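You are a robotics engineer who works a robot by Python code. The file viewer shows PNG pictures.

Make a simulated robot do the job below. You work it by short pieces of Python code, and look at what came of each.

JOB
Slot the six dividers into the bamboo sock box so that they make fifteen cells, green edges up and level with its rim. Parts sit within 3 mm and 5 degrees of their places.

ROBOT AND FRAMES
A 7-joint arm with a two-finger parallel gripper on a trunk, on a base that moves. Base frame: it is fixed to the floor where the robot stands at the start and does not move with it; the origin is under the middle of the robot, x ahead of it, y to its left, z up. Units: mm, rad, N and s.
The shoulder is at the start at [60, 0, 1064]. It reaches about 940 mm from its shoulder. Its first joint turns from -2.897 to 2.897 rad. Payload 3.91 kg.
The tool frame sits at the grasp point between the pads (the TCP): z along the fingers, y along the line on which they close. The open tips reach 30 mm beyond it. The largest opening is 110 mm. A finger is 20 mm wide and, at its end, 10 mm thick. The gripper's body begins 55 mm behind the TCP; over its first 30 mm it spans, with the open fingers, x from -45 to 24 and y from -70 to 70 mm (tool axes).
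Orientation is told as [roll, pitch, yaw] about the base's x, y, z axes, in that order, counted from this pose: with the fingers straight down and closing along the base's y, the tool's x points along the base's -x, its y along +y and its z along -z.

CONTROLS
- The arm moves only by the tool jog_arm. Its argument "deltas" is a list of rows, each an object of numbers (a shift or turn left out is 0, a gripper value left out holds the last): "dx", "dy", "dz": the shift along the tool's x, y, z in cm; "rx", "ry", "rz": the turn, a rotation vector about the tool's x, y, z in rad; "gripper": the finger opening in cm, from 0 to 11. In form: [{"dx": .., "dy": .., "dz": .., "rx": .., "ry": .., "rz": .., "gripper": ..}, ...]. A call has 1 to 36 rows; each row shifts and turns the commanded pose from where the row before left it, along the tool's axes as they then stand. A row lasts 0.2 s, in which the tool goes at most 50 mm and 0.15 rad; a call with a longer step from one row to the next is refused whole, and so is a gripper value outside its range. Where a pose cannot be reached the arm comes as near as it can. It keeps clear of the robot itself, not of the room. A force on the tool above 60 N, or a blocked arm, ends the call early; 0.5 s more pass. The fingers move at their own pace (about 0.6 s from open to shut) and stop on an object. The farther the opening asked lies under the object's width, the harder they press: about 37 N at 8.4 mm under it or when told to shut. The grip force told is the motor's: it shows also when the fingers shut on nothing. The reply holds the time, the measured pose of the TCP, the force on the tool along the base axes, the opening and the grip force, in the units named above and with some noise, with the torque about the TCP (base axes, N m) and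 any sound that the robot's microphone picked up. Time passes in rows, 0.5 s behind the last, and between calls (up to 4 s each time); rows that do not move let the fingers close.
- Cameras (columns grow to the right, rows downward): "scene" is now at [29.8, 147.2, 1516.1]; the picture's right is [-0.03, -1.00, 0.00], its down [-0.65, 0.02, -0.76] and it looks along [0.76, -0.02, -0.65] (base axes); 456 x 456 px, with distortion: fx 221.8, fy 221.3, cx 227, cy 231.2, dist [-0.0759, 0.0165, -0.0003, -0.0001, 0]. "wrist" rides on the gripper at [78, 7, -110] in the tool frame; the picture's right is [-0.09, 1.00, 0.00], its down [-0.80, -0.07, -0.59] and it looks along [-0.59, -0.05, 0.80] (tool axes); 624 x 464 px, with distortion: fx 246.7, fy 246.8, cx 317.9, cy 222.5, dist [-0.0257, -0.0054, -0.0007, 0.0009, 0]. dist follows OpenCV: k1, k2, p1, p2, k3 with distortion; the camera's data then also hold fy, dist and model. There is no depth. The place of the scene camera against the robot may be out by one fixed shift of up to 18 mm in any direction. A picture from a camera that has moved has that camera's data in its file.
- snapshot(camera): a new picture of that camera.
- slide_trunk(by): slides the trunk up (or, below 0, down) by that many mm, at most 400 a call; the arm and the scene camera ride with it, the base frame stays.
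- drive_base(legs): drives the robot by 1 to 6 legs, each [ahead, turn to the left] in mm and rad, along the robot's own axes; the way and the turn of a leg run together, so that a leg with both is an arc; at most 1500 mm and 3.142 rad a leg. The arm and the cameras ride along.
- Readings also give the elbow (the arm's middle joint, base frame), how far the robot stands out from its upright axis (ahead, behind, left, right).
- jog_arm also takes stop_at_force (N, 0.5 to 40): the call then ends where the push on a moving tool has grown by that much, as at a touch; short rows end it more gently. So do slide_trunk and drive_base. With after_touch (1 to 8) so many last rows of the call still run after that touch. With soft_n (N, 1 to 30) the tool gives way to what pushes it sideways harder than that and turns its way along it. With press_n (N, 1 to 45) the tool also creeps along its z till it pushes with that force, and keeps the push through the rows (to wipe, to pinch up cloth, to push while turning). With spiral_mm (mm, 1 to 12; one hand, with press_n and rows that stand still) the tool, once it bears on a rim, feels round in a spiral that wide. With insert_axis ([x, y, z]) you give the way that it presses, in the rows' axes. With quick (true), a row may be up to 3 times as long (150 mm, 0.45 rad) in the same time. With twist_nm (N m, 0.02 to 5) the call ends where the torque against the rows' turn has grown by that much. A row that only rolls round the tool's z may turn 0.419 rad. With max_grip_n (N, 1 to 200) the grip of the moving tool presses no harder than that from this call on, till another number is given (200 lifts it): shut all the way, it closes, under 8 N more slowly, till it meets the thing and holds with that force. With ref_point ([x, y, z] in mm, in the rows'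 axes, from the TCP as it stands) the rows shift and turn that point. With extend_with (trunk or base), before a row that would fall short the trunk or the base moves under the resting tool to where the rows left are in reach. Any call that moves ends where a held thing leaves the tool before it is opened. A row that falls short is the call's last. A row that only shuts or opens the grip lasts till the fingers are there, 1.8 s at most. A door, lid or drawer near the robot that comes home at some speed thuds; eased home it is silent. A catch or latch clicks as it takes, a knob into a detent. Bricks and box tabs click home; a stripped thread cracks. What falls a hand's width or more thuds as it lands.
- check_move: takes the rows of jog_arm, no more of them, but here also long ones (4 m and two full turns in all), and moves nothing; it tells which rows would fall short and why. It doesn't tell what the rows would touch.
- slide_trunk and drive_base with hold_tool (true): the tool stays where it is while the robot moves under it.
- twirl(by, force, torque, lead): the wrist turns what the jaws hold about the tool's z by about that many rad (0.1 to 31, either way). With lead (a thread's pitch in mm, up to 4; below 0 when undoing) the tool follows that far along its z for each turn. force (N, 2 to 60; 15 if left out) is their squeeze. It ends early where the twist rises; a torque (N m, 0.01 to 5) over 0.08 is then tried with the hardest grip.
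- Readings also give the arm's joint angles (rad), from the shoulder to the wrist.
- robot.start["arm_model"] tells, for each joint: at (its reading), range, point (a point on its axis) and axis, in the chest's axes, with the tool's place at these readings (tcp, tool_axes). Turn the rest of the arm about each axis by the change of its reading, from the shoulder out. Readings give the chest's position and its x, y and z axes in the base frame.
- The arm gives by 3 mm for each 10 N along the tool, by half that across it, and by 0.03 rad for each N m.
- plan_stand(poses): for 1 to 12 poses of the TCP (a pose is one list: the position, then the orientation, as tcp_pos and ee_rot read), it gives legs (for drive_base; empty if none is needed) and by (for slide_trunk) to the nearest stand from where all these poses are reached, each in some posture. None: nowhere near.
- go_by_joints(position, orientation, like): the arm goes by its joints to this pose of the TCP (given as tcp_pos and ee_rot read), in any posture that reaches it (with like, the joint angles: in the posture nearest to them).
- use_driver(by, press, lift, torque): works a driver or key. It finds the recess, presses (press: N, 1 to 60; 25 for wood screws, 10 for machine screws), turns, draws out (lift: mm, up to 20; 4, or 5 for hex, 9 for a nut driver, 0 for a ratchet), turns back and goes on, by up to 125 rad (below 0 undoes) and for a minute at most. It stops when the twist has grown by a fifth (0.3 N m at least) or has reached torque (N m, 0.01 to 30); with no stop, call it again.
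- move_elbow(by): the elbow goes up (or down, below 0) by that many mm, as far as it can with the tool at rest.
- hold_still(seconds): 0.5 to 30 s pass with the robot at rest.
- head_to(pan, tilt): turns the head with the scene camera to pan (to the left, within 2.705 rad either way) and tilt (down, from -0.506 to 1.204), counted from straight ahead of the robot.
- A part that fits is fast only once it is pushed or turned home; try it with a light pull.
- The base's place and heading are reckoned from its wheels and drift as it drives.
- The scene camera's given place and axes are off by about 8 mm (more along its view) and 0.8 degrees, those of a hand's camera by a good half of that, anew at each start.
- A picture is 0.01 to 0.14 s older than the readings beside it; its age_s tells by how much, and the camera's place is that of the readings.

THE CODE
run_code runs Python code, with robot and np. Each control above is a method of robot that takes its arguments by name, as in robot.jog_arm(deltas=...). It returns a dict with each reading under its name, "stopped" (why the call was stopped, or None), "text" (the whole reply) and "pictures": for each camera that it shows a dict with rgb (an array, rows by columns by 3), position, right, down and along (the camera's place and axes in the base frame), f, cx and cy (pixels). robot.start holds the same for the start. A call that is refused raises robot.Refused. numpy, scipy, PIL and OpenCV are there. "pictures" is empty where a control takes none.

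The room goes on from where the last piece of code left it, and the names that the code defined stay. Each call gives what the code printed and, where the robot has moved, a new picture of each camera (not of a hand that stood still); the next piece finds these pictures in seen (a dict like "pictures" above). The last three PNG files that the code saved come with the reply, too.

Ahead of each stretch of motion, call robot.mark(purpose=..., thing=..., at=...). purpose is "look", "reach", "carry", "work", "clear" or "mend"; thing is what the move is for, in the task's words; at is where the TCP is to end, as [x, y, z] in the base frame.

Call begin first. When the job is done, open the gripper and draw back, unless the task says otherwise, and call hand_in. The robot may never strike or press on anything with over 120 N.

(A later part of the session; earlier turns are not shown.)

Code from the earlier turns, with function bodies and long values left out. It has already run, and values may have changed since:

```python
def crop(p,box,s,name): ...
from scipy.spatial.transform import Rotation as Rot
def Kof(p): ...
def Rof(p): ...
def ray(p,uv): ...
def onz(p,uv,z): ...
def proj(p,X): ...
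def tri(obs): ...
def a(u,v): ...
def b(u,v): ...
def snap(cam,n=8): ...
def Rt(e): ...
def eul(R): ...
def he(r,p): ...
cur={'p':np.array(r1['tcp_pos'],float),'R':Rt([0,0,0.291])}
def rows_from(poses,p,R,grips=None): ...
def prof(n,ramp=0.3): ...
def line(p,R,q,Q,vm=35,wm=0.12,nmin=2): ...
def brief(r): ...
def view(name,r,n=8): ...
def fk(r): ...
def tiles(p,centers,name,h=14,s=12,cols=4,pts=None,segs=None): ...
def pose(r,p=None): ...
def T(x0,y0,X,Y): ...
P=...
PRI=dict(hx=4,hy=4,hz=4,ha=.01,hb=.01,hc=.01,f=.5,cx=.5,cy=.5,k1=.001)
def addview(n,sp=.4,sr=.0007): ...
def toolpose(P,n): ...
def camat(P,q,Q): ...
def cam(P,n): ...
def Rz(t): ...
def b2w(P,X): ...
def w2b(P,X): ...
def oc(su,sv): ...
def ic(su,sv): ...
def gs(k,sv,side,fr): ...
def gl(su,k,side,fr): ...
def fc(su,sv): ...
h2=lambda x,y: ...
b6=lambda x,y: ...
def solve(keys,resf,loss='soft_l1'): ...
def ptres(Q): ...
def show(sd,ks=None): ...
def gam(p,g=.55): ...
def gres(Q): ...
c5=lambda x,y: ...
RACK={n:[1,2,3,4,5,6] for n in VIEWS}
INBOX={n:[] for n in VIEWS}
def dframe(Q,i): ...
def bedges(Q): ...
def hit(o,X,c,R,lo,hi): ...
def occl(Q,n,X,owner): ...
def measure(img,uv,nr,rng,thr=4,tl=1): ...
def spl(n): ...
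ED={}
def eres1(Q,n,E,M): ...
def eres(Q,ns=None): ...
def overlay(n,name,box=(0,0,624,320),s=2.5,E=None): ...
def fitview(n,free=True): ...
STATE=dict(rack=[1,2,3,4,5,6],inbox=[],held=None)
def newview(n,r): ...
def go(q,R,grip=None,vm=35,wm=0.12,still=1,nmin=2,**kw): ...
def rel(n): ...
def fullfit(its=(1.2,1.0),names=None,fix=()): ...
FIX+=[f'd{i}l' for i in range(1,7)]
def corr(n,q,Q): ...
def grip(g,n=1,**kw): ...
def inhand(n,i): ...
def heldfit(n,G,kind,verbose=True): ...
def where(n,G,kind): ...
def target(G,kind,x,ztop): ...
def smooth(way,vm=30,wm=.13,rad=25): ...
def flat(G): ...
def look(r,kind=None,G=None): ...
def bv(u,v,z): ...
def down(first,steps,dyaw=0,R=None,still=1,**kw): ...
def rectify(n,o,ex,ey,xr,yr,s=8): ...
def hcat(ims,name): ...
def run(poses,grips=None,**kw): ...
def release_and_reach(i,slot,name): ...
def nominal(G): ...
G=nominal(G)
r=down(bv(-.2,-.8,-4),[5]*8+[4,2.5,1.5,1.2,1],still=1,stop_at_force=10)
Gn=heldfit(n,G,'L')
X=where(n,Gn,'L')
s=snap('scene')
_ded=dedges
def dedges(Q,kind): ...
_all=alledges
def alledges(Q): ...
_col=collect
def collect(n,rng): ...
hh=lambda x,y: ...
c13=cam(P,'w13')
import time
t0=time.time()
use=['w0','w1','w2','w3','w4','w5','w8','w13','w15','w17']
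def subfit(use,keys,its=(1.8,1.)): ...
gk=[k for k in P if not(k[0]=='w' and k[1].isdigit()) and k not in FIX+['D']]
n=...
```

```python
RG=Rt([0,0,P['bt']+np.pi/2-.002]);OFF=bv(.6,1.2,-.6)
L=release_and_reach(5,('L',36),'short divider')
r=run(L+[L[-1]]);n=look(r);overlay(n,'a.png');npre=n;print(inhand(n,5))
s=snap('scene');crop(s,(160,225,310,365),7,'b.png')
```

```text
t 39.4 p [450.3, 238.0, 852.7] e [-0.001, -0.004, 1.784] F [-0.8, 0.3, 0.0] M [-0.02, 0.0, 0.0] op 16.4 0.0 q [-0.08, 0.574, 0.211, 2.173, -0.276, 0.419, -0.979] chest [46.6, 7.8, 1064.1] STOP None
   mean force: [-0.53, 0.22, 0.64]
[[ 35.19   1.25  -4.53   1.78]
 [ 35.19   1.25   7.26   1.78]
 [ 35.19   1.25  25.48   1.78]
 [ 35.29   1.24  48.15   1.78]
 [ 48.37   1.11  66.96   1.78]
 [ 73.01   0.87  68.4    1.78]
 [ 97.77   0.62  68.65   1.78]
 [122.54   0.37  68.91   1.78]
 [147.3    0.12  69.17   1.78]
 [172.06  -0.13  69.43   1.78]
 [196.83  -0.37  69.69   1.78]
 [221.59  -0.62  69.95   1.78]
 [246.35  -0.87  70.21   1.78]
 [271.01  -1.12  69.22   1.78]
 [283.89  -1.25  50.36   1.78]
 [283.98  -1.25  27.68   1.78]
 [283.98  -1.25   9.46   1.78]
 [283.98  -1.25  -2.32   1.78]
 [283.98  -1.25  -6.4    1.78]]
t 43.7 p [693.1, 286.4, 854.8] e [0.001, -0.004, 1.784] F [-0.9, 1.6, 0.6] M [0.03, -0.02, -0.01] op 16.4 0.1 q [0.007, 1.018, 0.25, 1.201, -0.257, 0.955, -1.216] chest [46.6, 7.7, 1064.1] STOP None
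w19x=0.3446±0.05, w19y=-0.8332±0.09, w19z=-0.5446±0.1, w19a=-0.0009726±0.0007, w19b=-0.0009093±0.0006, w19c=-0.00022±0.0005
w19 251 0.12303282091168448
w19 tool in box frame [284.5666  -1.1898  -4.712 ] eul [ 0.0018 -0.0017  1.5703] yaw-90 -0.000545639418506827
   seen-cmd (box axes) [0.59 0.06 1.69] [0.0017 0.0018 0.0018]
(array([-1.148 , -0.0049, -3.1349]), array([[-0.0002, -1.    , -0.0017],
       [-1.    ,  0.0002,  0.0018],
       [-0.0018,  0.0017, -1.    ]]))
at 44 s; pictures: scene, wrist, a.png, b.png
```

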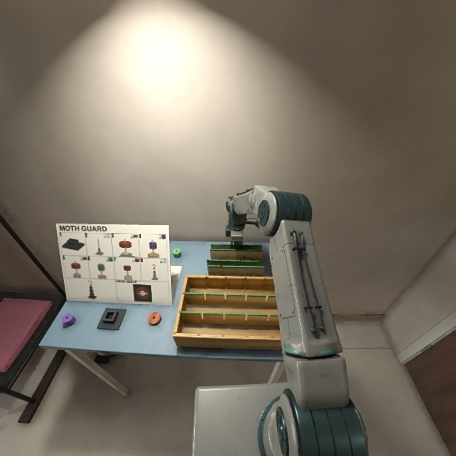

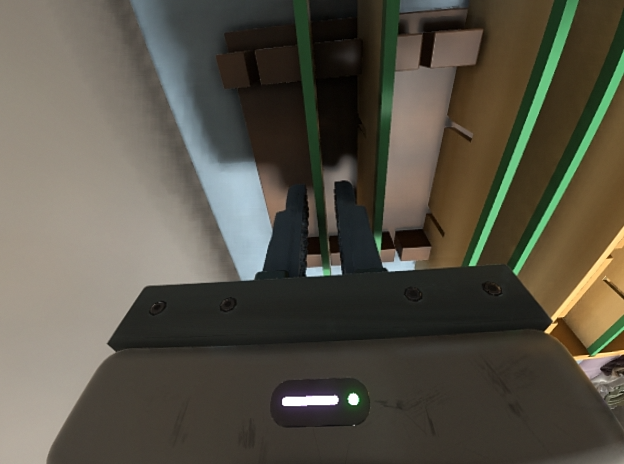

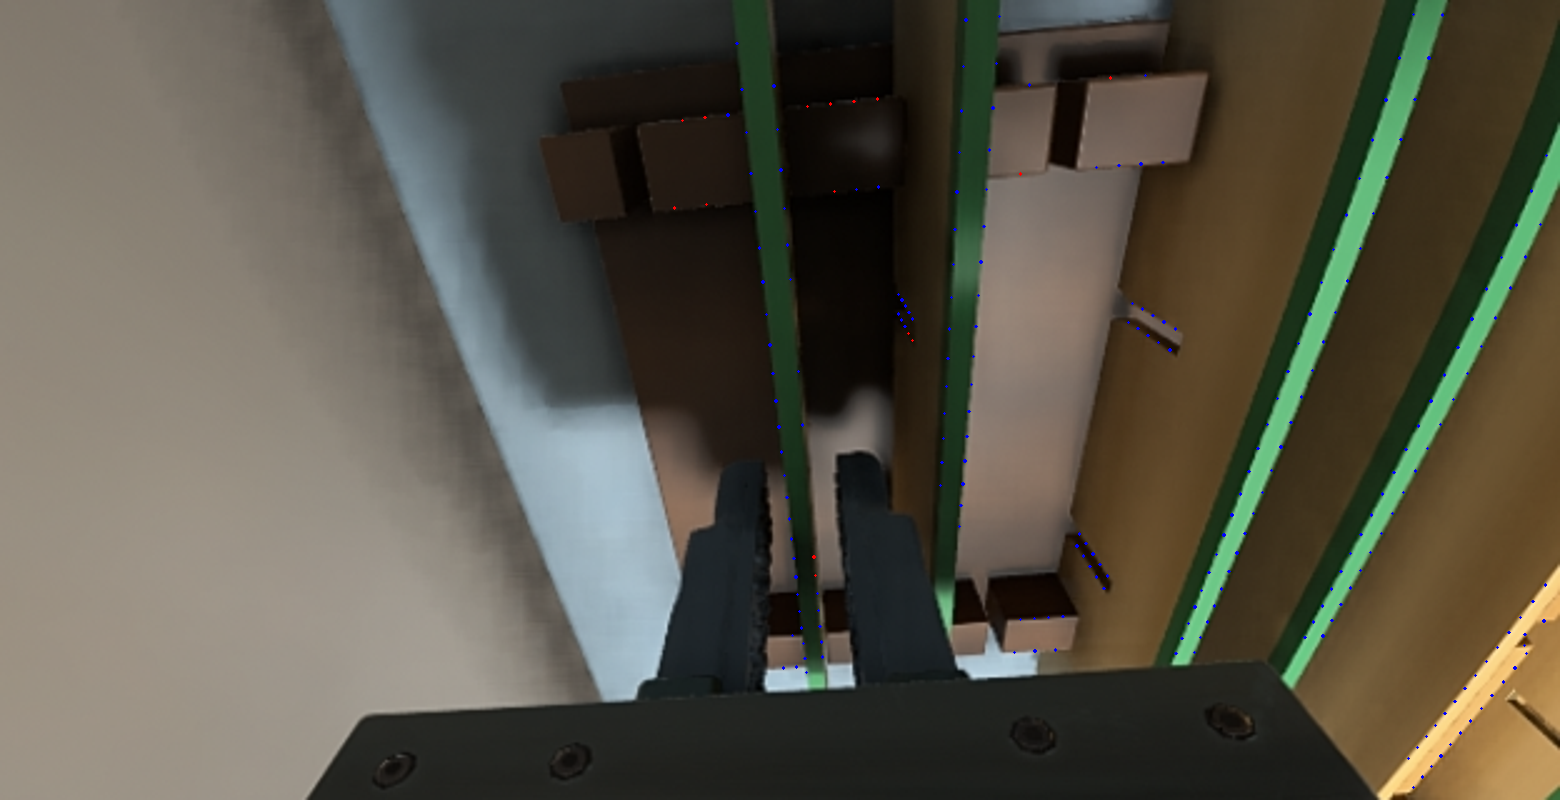

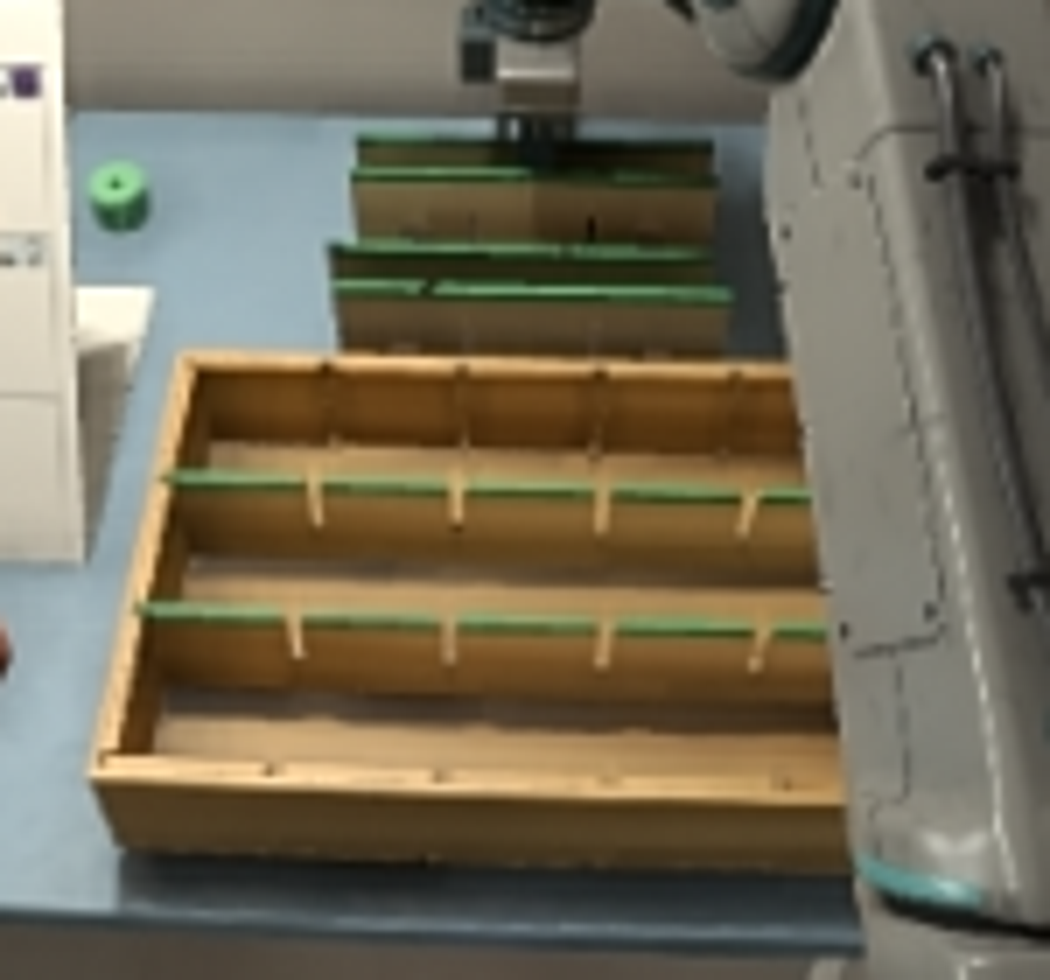

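```python
Psaved=dict(P)
for i in range(1,7):P[f'd{i}z']=0.;P[f'd{i}p']=0.
def dframe(Q,i):
    return b2w(Q,[Q[f'd{i}u'],Q[f'd{i}v'],Q['dz']+Q[f'd{i}z']]),Rz(Q['bt']+Q[f'd{i}t'])@Rot.from_rotvec([Q[f'd{i}p'],Q[f'd{i}l'],0]).as_matrix()
def pick_and_carry(i,v,E,dy=0.):
    global G,n,r,Gn,X
    Gp=inhand(npre,i)
    r=grip(0.0,2);STATE['rack'].remove(i);STATE['held']='S'
    n=look(r);G0=inhand(n,i);print('in hand before/after',Gp[0],G0[0],Gp[1][:,1],G0[1][:,1]);G=heldfit(n,G0,'S')
    assert 2<r['opening']<5
    F=flat(G0);G=(F[0],F[1]@Rz(.001))
    q,Q=target(G,'S',v,69+5);Q=Rz(-dy)@Q
    robot.mark(purpose='carry',thing='short divider',at=target(G,'S',v,0)[0].tolist())
    up=cur['p']+[0,0,97];ov,_=target(G,'S',v,69+24)
    L=smooth([(up,cur['R']),(ov-E,Q),(q-E,Q)],vm=26,wm=.14,rad=[20,16]);print(np.array([np.r_[w2b(P,l[0]),eul(l[1])[2]] for l in L]).round(2))
    r=run(L+[L[-1]]);n=look(r);Gn=heldfit(n,G,'S');X=where(n,Gn,'S');overlay(n,'a.png')
    s=snap('scene');crop(s,(160,225,310,365),7,'b.png')
pick_and_carry(5,108,bv(.3,0,0),.002)
```

```text
t 44.4 p [693.2, 286.4, 854.7] e [0.001, -0.004, 1.784] F [0.0, 0.0, -0.3] M [-0.01, -0.03, -0.02] op 3.2 36.2 q [0.007, 1.018, 0.25, 1.201, -0.257, 0.955, -1.216] chest [46.7, 7.7, 1064.1] STOP None
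   mean force: [-0.02, -0.08, -0.03]
w20x=0.08881±0.06, w20y=-0.8176±0.09, w20z=-0.7717±0.1, w20a=-0.002582±0.0008, w20b=-0.0009103±0.0007, w20c=0.001897±0.0006
w20 213 0.12136622139300239
w20 tool in box frame [284.3991  -1.146   -5.0228] eul [ 0.0022 -0.0001  1.5724] yaw-90 0.0015769236899116912
   seen-cmd (box axes) [0.42 0.1  1.38] [0.0001 0.0022 0.0039]
in hand before/after [-1.148  -0.0049 -3.1349] [-1.0987 -0.1727 -3.448 ] [-1.      0.0002  0.0017] [-1.     -0.0019  0.0001]
held: lateral,length,yaw change [-0.2387  4.889   0.0043] n 80 res by side [-0.03, -0.02] rms 0.37 in tool [-5.9882  0.0568 -3.4471] [-1.      0.0024  0.0001]
[[283.98  -1.25  -2.51   1.78]
 [283.98  -1.25   8.79   1.78]
 [283.98  -1.25  26.39   1.78]
 [283.98  -1.25  48.56   1.78]
 [283.86  -1.2   73.14   1.78]
 [269.93   4.13  90.15   1.7 ]
 [246.71  13.02  90.46   1.58]
 [223.46  21.92  90.38   1.45]
 [200.22  30.82  90.29   1.32]
 [176.98  39.71  90.21   1.19]
 [153.74  48.61  90.12   1.07]
 [130.5   57.51  90.04   0.94]
 [107.25  66.41  89.95   0.81]
 [ 84.01  75.3   89.87   0.68]
 [ 60.77  84.2   89.78   0.55]
 [ 37.82  92.99  89.7    0.43]
 [ 17.11 100.92  89.62   0.31]
 [  1.84 106.76  84.97   0.23]
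 [ -1.36 107.99  74.44   0.21]
 [ -1.4  108.    70.55   0.21]]
t 48.8 p [392.2, 335.0, 930.3] e [0.0, 0.0, 0.214] F [-0.7, -0.1, 0.2] M [-0.01, -0.01, 0.02] op 3.2 37.4 q [-0.572, 0.417, -0.047, 2.1, 0.031, 0.625, 0.581] chest [46.6, 7.8, 1064.1] STOP None
w21x=-0.5771±0.1, w21y=-0.5527±0.08, w21z=-0.1433±0.08, w21a=-0.000219±0.0005, w21b=-0.001188±0.0006, w21c=-0.0008427±0.0004
w21 287 0.09281490700614516
w21 tool in box frame [  0.2035 109.9685  70.5625] eul [-0.0007 -0.0017 -0.0009] yaw-90 -1.5716581620983527
   seen-cmd (box axes) [1.6  1.97 0.01] [-0.0007 -0.0016  0.0021]
held: lateral,length,yaw change [ 0.0806  0.8676 -0.0009] n 90 res by side [-0.06, 0.03] rms 0.29 in tool [-1.9664 -0.0797 -3.4479] [-1.      0.0001  0.0001]
bottom ends [-107.98  109.92    4.83] [112.54 109.76   5.19] bottom mid [  2.28 109.84   5.01] top mid [  2.16 109.89  74.01]
at 49 s; pictures: scene, wrist, a.png, b.png
```

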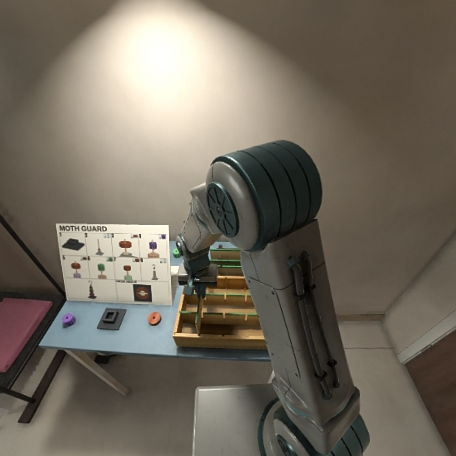

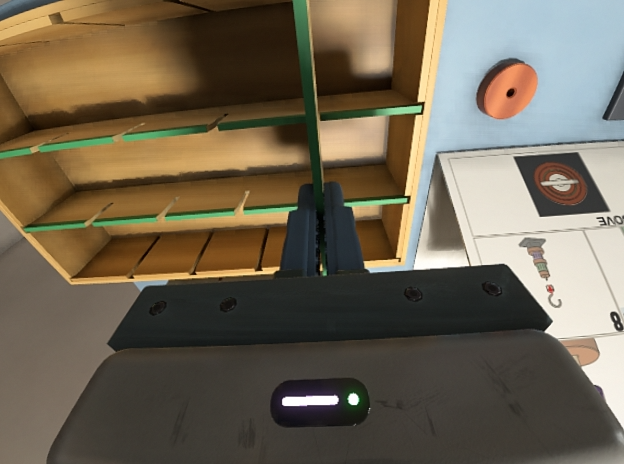

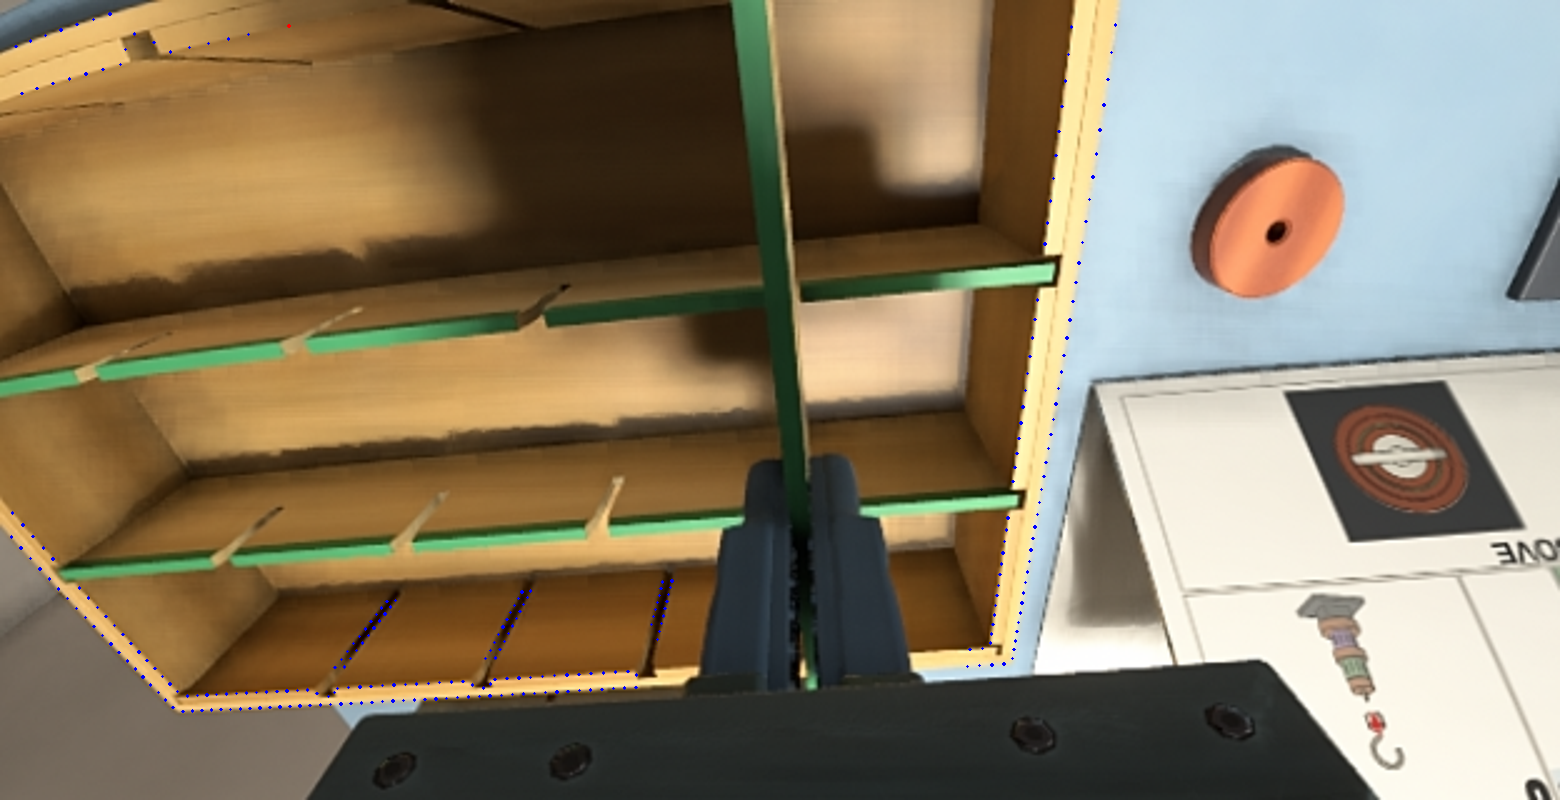

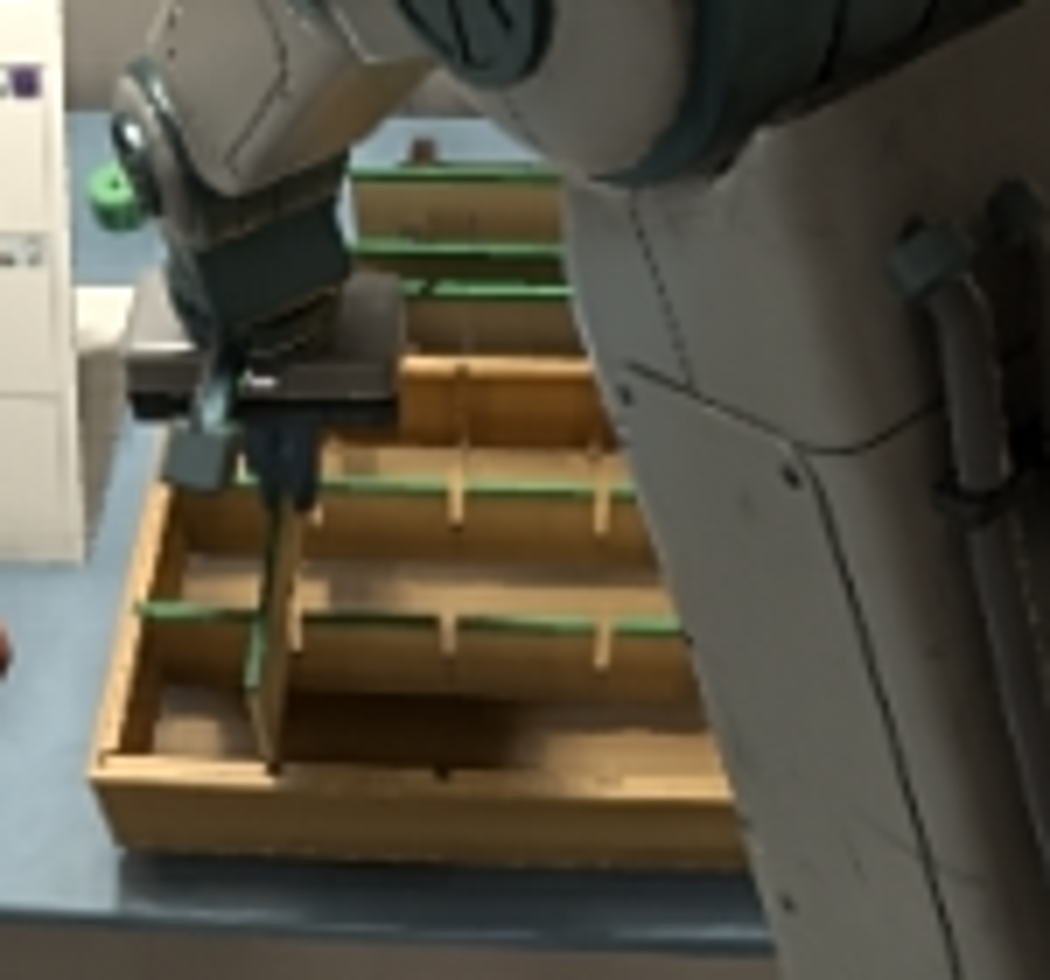

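```python
_hf=heldfit
def heldfit(n,G,kind):
    o,R=_hf(n,G,kind,False)
    if kind=='S':o=o-R[:,1]*((o-G[0])@R[:,1])
    print('held',o,R[:,1]);return o,R
P.update(d3u=-36,d3v=.6,d3t=0,d3z=1.6,d6u=36.2,d6v=0,d6t=0,d6z=1.6)
STATE['inbox']=[];STATE['rack']+=[3,6];RACK[n]=list(STATE['rack']);INBOX[n]=[]
for m in('w15','w17','w18'):RACK[m]=[1,2,3,4,5];INBOX[m]=[]
for m in('w15','w17','w18',n):
    for k in 'xyz':PRI[m+k]=1.
    for k in 'abc':PRI[m+k]=.002
subfit([n,'w15','w17','w18'],[f'd{i}{k}' for i in(3,6) for k in 'uvtzp'])
rel(n);Gn=heldfit(n,G,'S');X=where(n,Gn,'S')
def adjust(v,dz,gain=.85):
    global r,n,Gn,X
    e=X[2]-[0,v,0];yaw=(X[1][1]-X[0][1])/P['LS']
    r=down(bv(-gain*e[0],-gain*e[1],-dz/2),[dz/2],dyaw=-.5*yaw,still=1);n=look(r);Gn=heldfit(n,G,'S');X=where(n,Gn,'S')
adjust(108,2.4)
```

```text
d3u=-35.71±0.03, d3v=0.7553±0.05, d3t=0.000111±0.0003, d3z=1.785±0.06, d3p=8.389e-05±0.0007, d6u=36.19±0.9, d6v=-0.0643±0.8, d6t=0.002275±0.005, d6z=1.932±1, d6p=0.002655±0.007
{'w21': (485, 0.108), 'w15': (696, 0.071), 'w17': (604, 0.062), 'w18': (320, 0.062)}
w21 tool in box frame [  0.2232 109.9618  70.5841] eul [-0.0008 -0.0014 -0.0009] yaw-90 -1.5716732932384279
held [-1.0987 -0.0798 -3.448 ] [-1.      0.0001  0.0001]
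bottom ends [-108.85  109.92    4.88] [111.67 109.75   5.19] bottom mid [  1.41 109.83   5.03] top mid [  1.32 109.88  74.03]
t 49.5 p [391.8, 332.1, 929.2] e [0.0, 0.0, 0.214] F [-0.6, -0.4, -0.1] M [0.04, -0.01, 0.03] op 3.2 37.0 q [-0.569, 0.415, -0.047, 2.108, 0.031, 0.616, 0.578] chest [46.7, 7.9, 1064.1] STOP None
w22x=-1.24±0.05, w22y=-0.8712±0.07, w22z=-0.8172±0.07, w22a=-0.001424±0.0004, w22b=0.0007989±0.0005, w22c=-0.0006138±0.0002
w22 439 0.10420609681642538
w22 tool in box frame [ -1.1264 107.6978  68.798 ] eul [-0.0006 -0.0012 -0.0007] yaw-90 -1.571471349020638
   seen-cmd (box axes) [1.47 1.25 0.65] [-0.0006 -0.0012  0.0019]
held [-1.0987 -0.0937 -3.448 ] [-1.     -0.0002  0.0001]
bottom ends [-110.21  107.66    3.12] [110.31 107.47   3.38] bottom mid [  0.05 107.56   3.25] top mid [ -0.03 107.61  72.25]
at 50 s; pictures: scene, wrist
```

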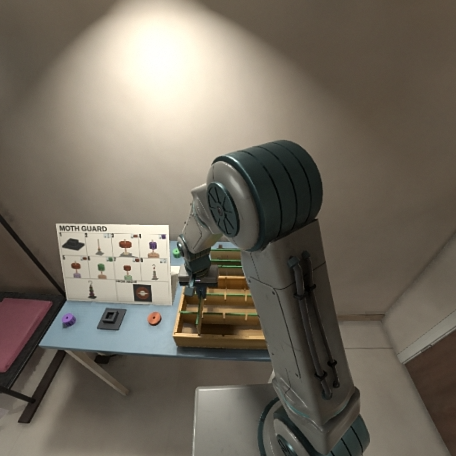

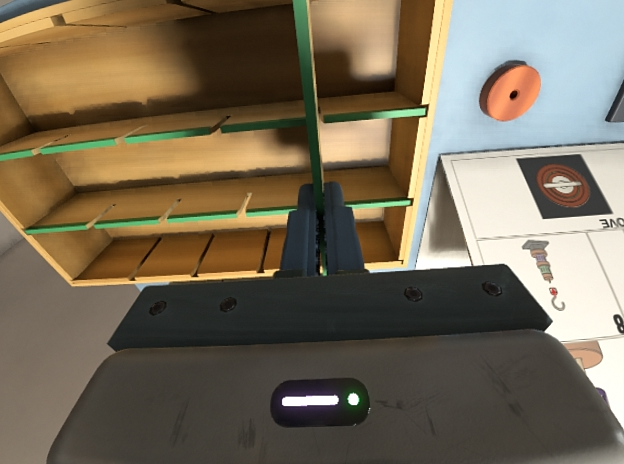

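```python
def after():
    global n,Gn,X
    n=look(r);Gn=heldfit(n,G,'S');X=where(n,Gn,'S');s=snap('scene');crop(s,(160,255,310,365),7,'b.png')
r=down(bv(0,.4,-1.5),[2,2,2,2,3,4,4,4],still=0,stop_at_force=7);after()
```

```text
t 51.8 p [390.0, 333.0, 903.6] e [-0.002, 0.0, 0.214] F [0.0, -0.7, -0.1] M [-0.05, -0.01, 0.0] op 3.2 37.0 q [-0.569, 0.468, -0.044, 2.119, 0.035, 0.555, 0.578] chest [46.6, 7.8, 1064.1] STOP None
w23x=-0.9141±0.04, w23y=-0.5559±0.06, w23z=-0.5863±0.07, w23a=-0.0003189±0.0005, w23b=-0.0003277±0.0005, w23c=-2.019e-05±0.0002
w23 358 0.10796313744212607
w23 tool in box frame [ -1.9597 108.497   44.2503] eul [-0.0015 -0.001  -0.0005] yaw-90 -1.5712761617397888
   seen-cmd (box axes) [0.64 1.65 0.6 ] [-0.0015 -0.001   0.0021]
held [-1.0987 -0.0322 -3.448 ] [-1.      0.0005  0.0001]
bottom ends [-111.06  108.36  -21.41] [109.46 108.37 -21.2 ] bottom mid [ -0.8  108.37 -21.3 ] top mid [ -0.86 108.47  47.7 ]
at 52 s; pictures: scene, wrist, b.png
```

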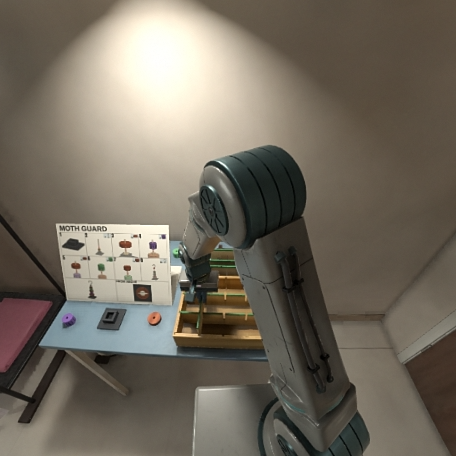

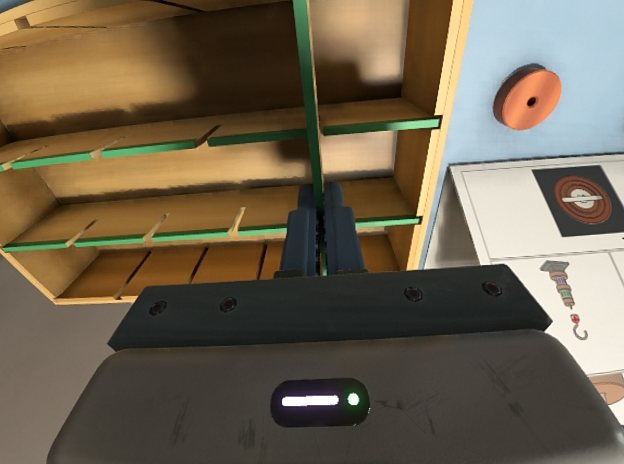

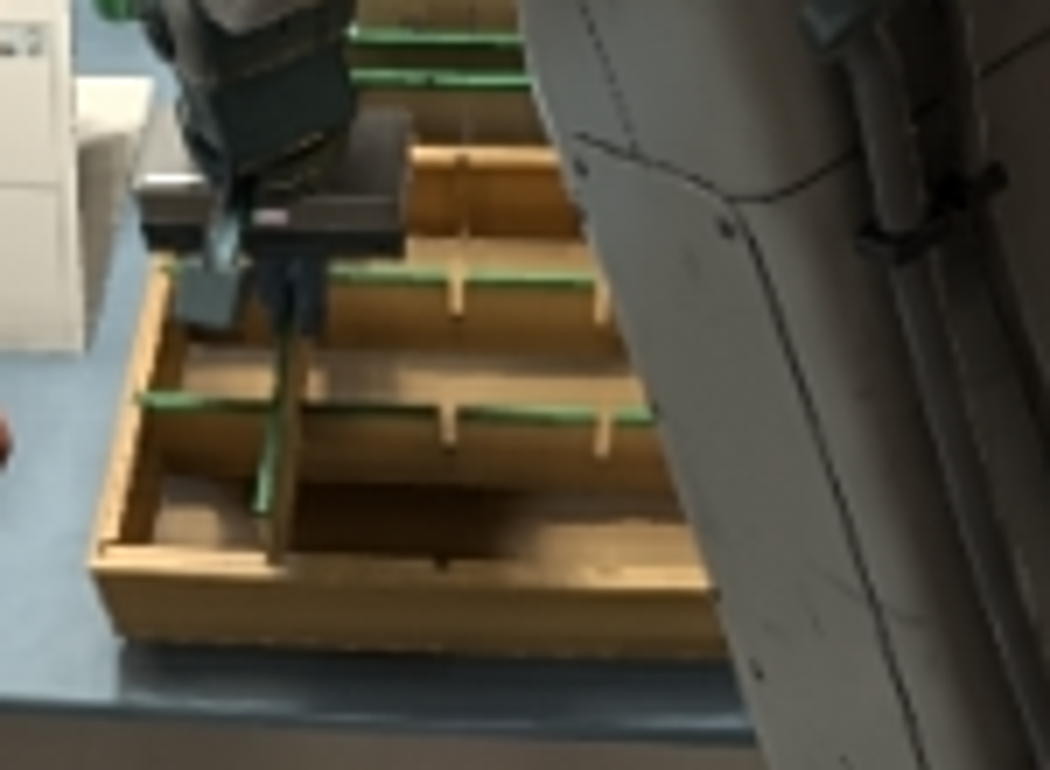

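```python
r=down(bv(.7,-.1,-4),[4,3,3,3,4,5,5,5,5,3.5,2,1.3,1.2],still=1,stop_at_force=10);after()
```

```text
t 55.0 p [390.1, 331.9, 857.6] e [-0.003, -0.002, 0.214] F [-2.4, -2.5, 9.1] M [-0.11, -0.03, -0.04] op 3.2 37.2 q [-0.565, 0.576, -0.038, 2.126, 0.04, 0.44, 0.574] chest [46.1, 5.7, 1064.3] STOP None
w24x=-0.4591±0.04, w24y=0.6203±0.08, w24z=-0.972±0.08, w24a=0.001456±0.0006, w24b=-0.001856±0.0006, w24c=-0.002227±0.0004
w24 191 0.13097480278050921
w24 tool in box frame [ -1.8051 108.179   -2.5025] eul [-0.0016 -0.0048 -0.0021] yaw-90 -1.5728563418793593
   seen-cmd (box axes) [0.09 1.43 2.85] [-0.0016 -0.0048  0.0006]
held [-1.0987 -0.0341 -3.448 ] [-1.      0.      0.0001]
bottom ends [-110.65  108.27  -68.57] [109.87 107.81 -67.52] bottom mid [ -0.39 108.04 -68.05] top mid [ -0.72 108.15   0.95]
at 55 s; pictures: scene, wrist, b.png
```

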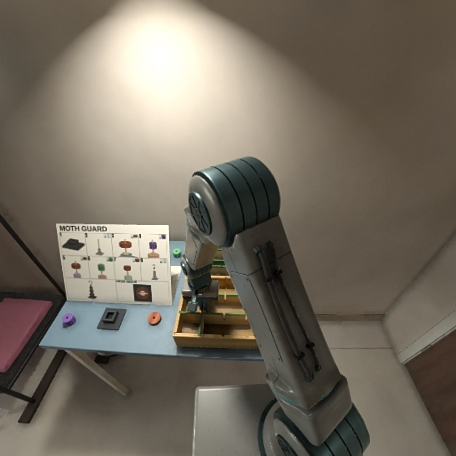

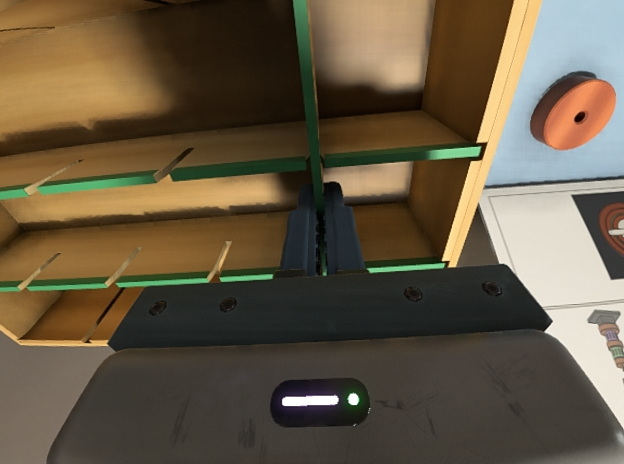

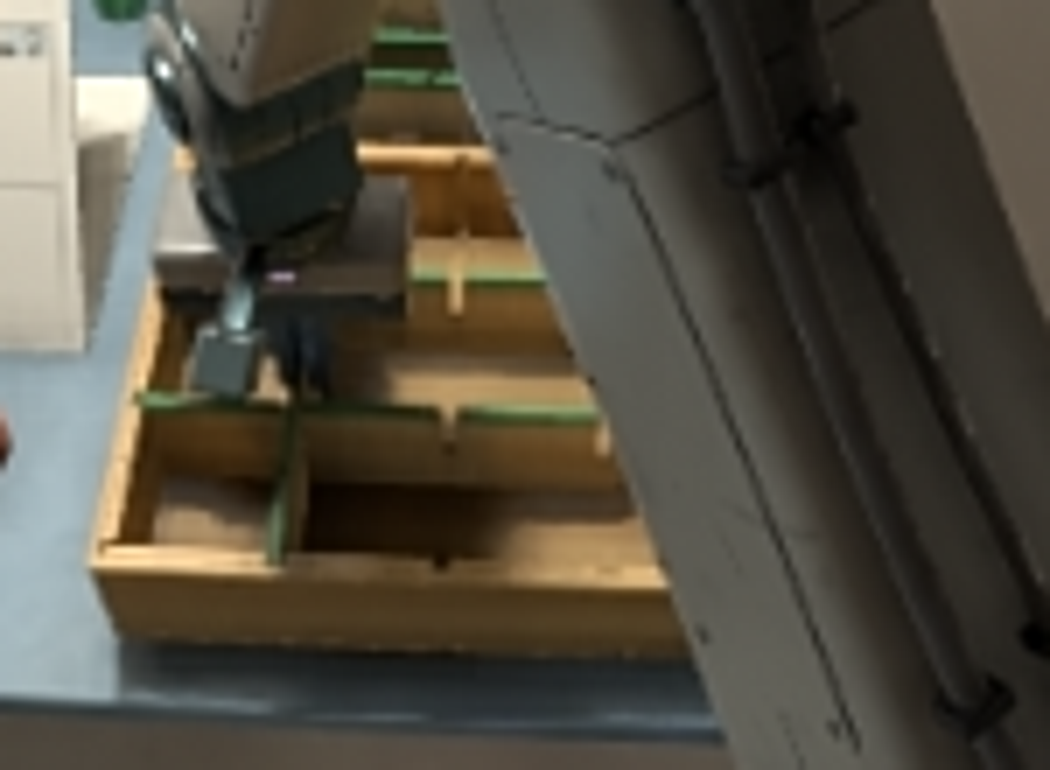

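```python
OFF=bv(.6,.6,1.0)
L=release_and_reach(4,('S',108),'short divider')
r=run(L+[L[-1]]);n=look(r);overlay(n,'a.png');npre=n;print(inhand(n,4))
s=snap('scene');crop(s,(160,225,310,365),7,'b.png')
```

```text
t 56.0 p [390.2, 332.2, 857.5] e [-0.001, -0.004, 0.215] F [0.5, -0.3, 0.4] M [-0.02, 0.0, -0.01] op 16.1 0.0 q [-0.564, 0.574, -0.037, 2.129, 0.042, 0.436, 0.572] chest [46.6, 7.3, 1065.0] STOP None
   mean force: [0.06, 0.08, 0.54]
[[ -1.9  106.74  -1.5    0.21]
 [ -1.9  106.74   9.71   0.21]
 [ -1.9  106.74  27.29   0.21]
 [ -1.74 106.68  49.66   0.21]
 [ 11.78 101.01  67.34   0.3 ]
 [ 32.83  92.18  68.14   0.42]
 [ 53.88  83.35  68.22   0.55]
 [ 74.92  74.52  68.3    0.68]
 [ 95.97  65.69  68.38   0.81]
 [117.02  56.86  68.46   0.94]
 [138.07  48.04  68.55   1.07]
 [159.12  39.21  68.63   1.2 ]
 [180.16  30.38  68.71   1.33]
 [201.21  21.55  68.79   1.46]
 [222.26  12.72  68.88   1.59]
 [243.31   3.89  67.33   1.72]
 [254.05  -0.61  47.02   1.78]
 [254.05  -0.61  24.64   1.78]
 [254.05  -0.61   7.06   1.78]
 [254.05  -0.61  -4.15   1.78]
 [254.05  -0.61  -8.     1.78]]
t 60.5 p [663.6, 283.5, 851.1] e [0.0, 0.004, 1.779] F [0.1, -0.8, 0.4] M [-0.03, 0.03, 0.01] op 16.1 0.0 q [0.028, 0.958, 0.284, 1.351, -0.307, 0.876, -1.147] chest [46.7, 7.3, 1065.0] STOP None
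w25x=-0.2811±0.04, w25y=0.09142±0.07, w25z=-1.315±0.09, w25a=-3.617e-05±0.0008, w25b=0.001471±0.0006, w25c=0.0009617±0.0005
w25 221 0.12296871218936
w25 tool in box frame [255.3614   1.0913  -8.3093] eul [0.0016 0.0031 1.5645] yaw-90 -0.006304442532330423
   seen-cmd (box axes) [ 1.31  1.71 -0.31] [-0.0031  0.0016 -0.004 ]
(array([ 1.1307,  0.714 , -6.7296]), array([[-0.006 , -1.    ,  0.0031],
       [-1.    ,  0.006 ,  0.0016],
       [-0.0016, -0.0031, -1.    ]]))
at 61 s; pictures: scene, wrist, a.png, b.png
```

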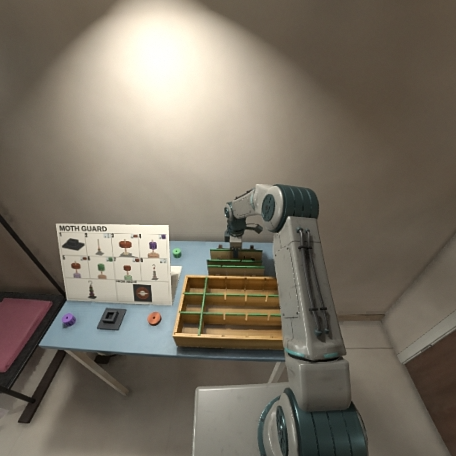

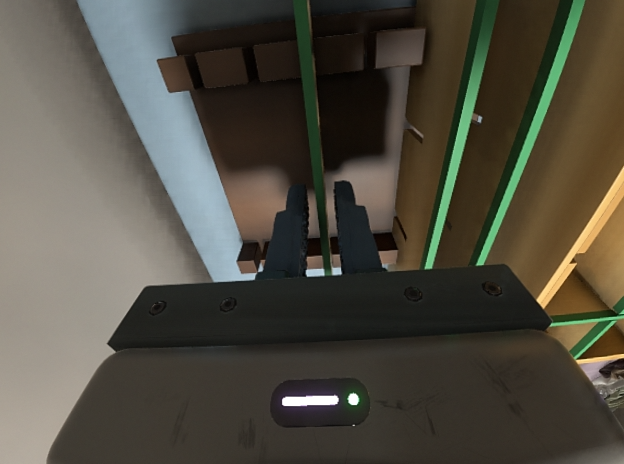

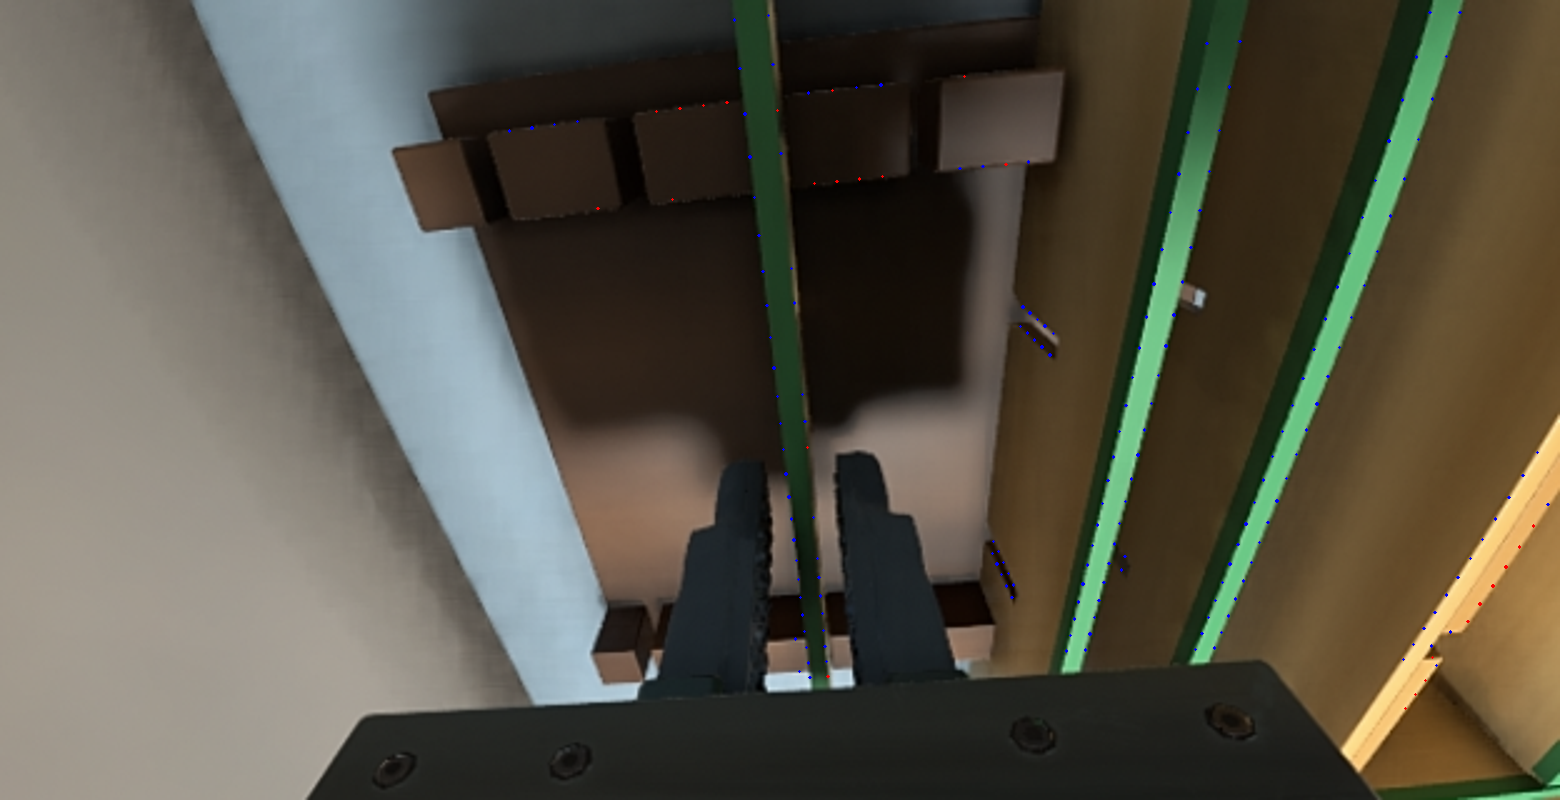

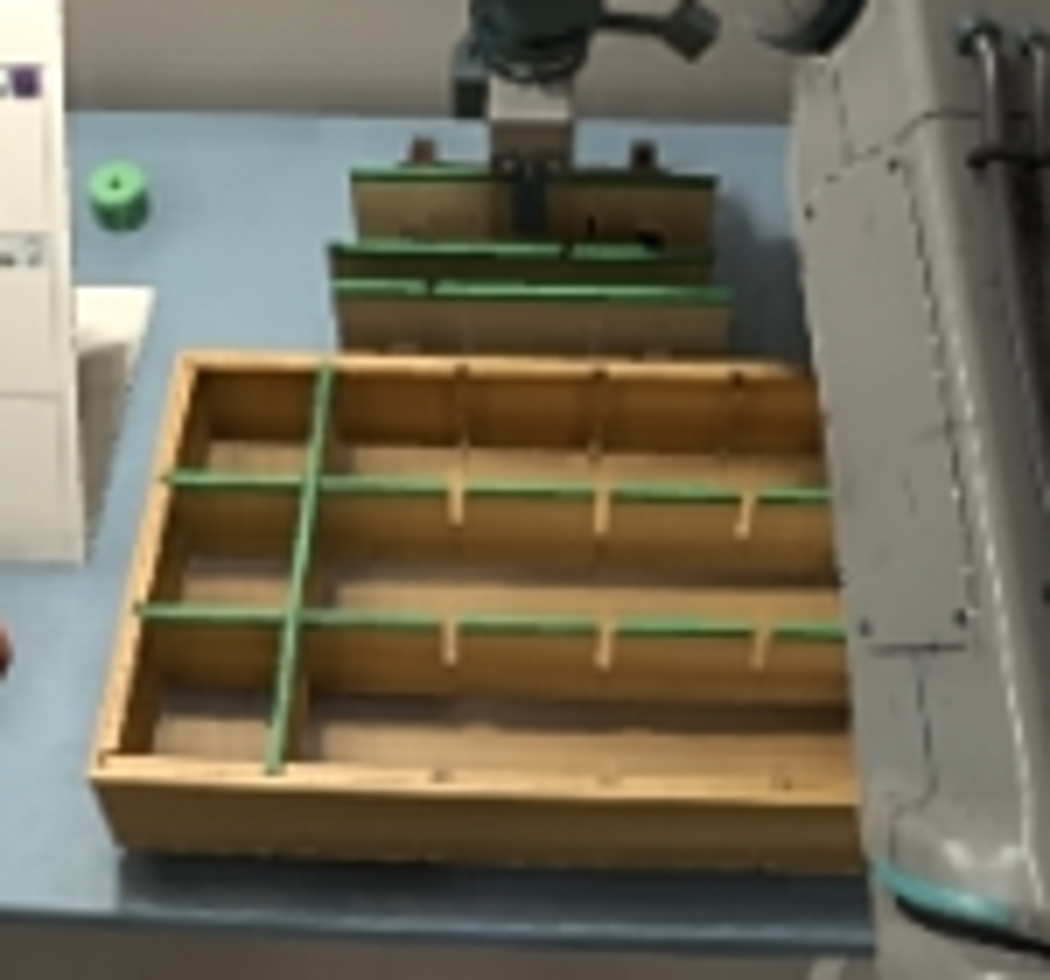

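```python
pick_and_carry(4,36,bv(1.2,1.5,0),.003)
```

```text
t 61.3 p [663.5, 283.5, 851.2] e [0.0, 0.004, 1.786] F [-0.2, -0.2, 0.8] M [0.02, 0.04, 0.0] op 3.0 37.2 q [0.028, 0.958, 0.286, 1.351, -0.309, 0.878, -1.154] chest [46.6, 7.2, 1065.0] STOP None
   mean force: [-0.36, 0.1, -0.1]
w26x=-0.2055±0.06, w26y=-0.2145±0.06, w26z=-2.159±0.1, w26a=0.0007615±0.001, w26b=0.001836±0.0007, w26c=0.0002268±0.0007
w26 175 0.13346656399392678
w26 tool in box frame [254.8947   1.161   -8.9683] eul [0.0026 0.0027 1.5725] yaw-90 0.001679682183721276
   seen-cmd (box axes) [ 0.84  1.77 -0.97] [-0.0027  0.0026  0.004 ]
in hand before/after [ 1.1307  0.714  -6.7296] [ 1.1947  0.2648 -7.3893] [-1.      0.006  -0.0031] [-1.     -0.002  -0.0027]
held [ 1.2084 -0.5496 -7.3914] [-0.9999 -0.0168 -0.0028]
[[254.05  -0.61  -3.86   1.78]
 [254.05  -0.61   8.1    1.78]
 [254.05  -0.61  26.6    1.78]
 [254.05  -0.61  49.62   1.78]
 [253.55  -0.54  74.65   1.78]
 [236.65   1.79  88.65   1.67]
 [214.77   4.81  88.48   1.54]
 [192.9    7.84  88.18   1.4 ]
 [171.02  10.86  87.89   1.27]
 [149.15  13.88  87.6    1.13]
 [127.28  16.91  87.31   1.  ]
 [105.4   19.93  87.02   0.86]
 [ 83.53  22.95  86.72   0.73]
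 [ 61.66  25.97  86.43   0.59]
 [ 39.86  28.99  86.14   0.46]
 [ 19.83  31.76  85.87   0.33]
 [  4.03  33.94  81.69   0.23]
 [  0.03  34.49  70.74   0.21]
 [ -0.03  34.5   66.61   0.21]]
t 65.6 p [407.1, 261.2, 926.1] e [0.003, 0.004, 0.209] F [-0.5, -0.1, 0.2] M [0.0, 0.03, 0.01] op 3.0 37.2 q [-0.377, 0.354, -0.003, 2.22, 0.007, 0.569, 0.449] chest [46.6, 7.3, 1065.0] STOP None
w27x=-0.5577±0.04, w27y=-0.2528±0.1, w27z=-1.288±0.04, w27a=-0.001637±0.0004, w27b=0.0005213±0.0005, w27c=-0.002242±0.0002
w27 452 0.1266809296037916
w27 tool in box frame [ 0.1497 36.5255 67.8981] eul [ 0.0006  0.0037 -0.0061] yaw-90 -1.5768874789934013
   seen-cmd (box axes) [0.18 2.03 1.29] [ 0.0006  0.001  -0.0021]
held [ 1.1948 -0.066  -7.3893] [-1.     -0.0003 -0.0027]
bottom ends [-111.35   37.21    6.4 ] [109.17  35.8    6.18] bottom mid [-1.09 36.51  6.29] top mid [-1.02 36.46 75.29]
at 66 s; pictures: scene, wrist, a.png, b.png
```

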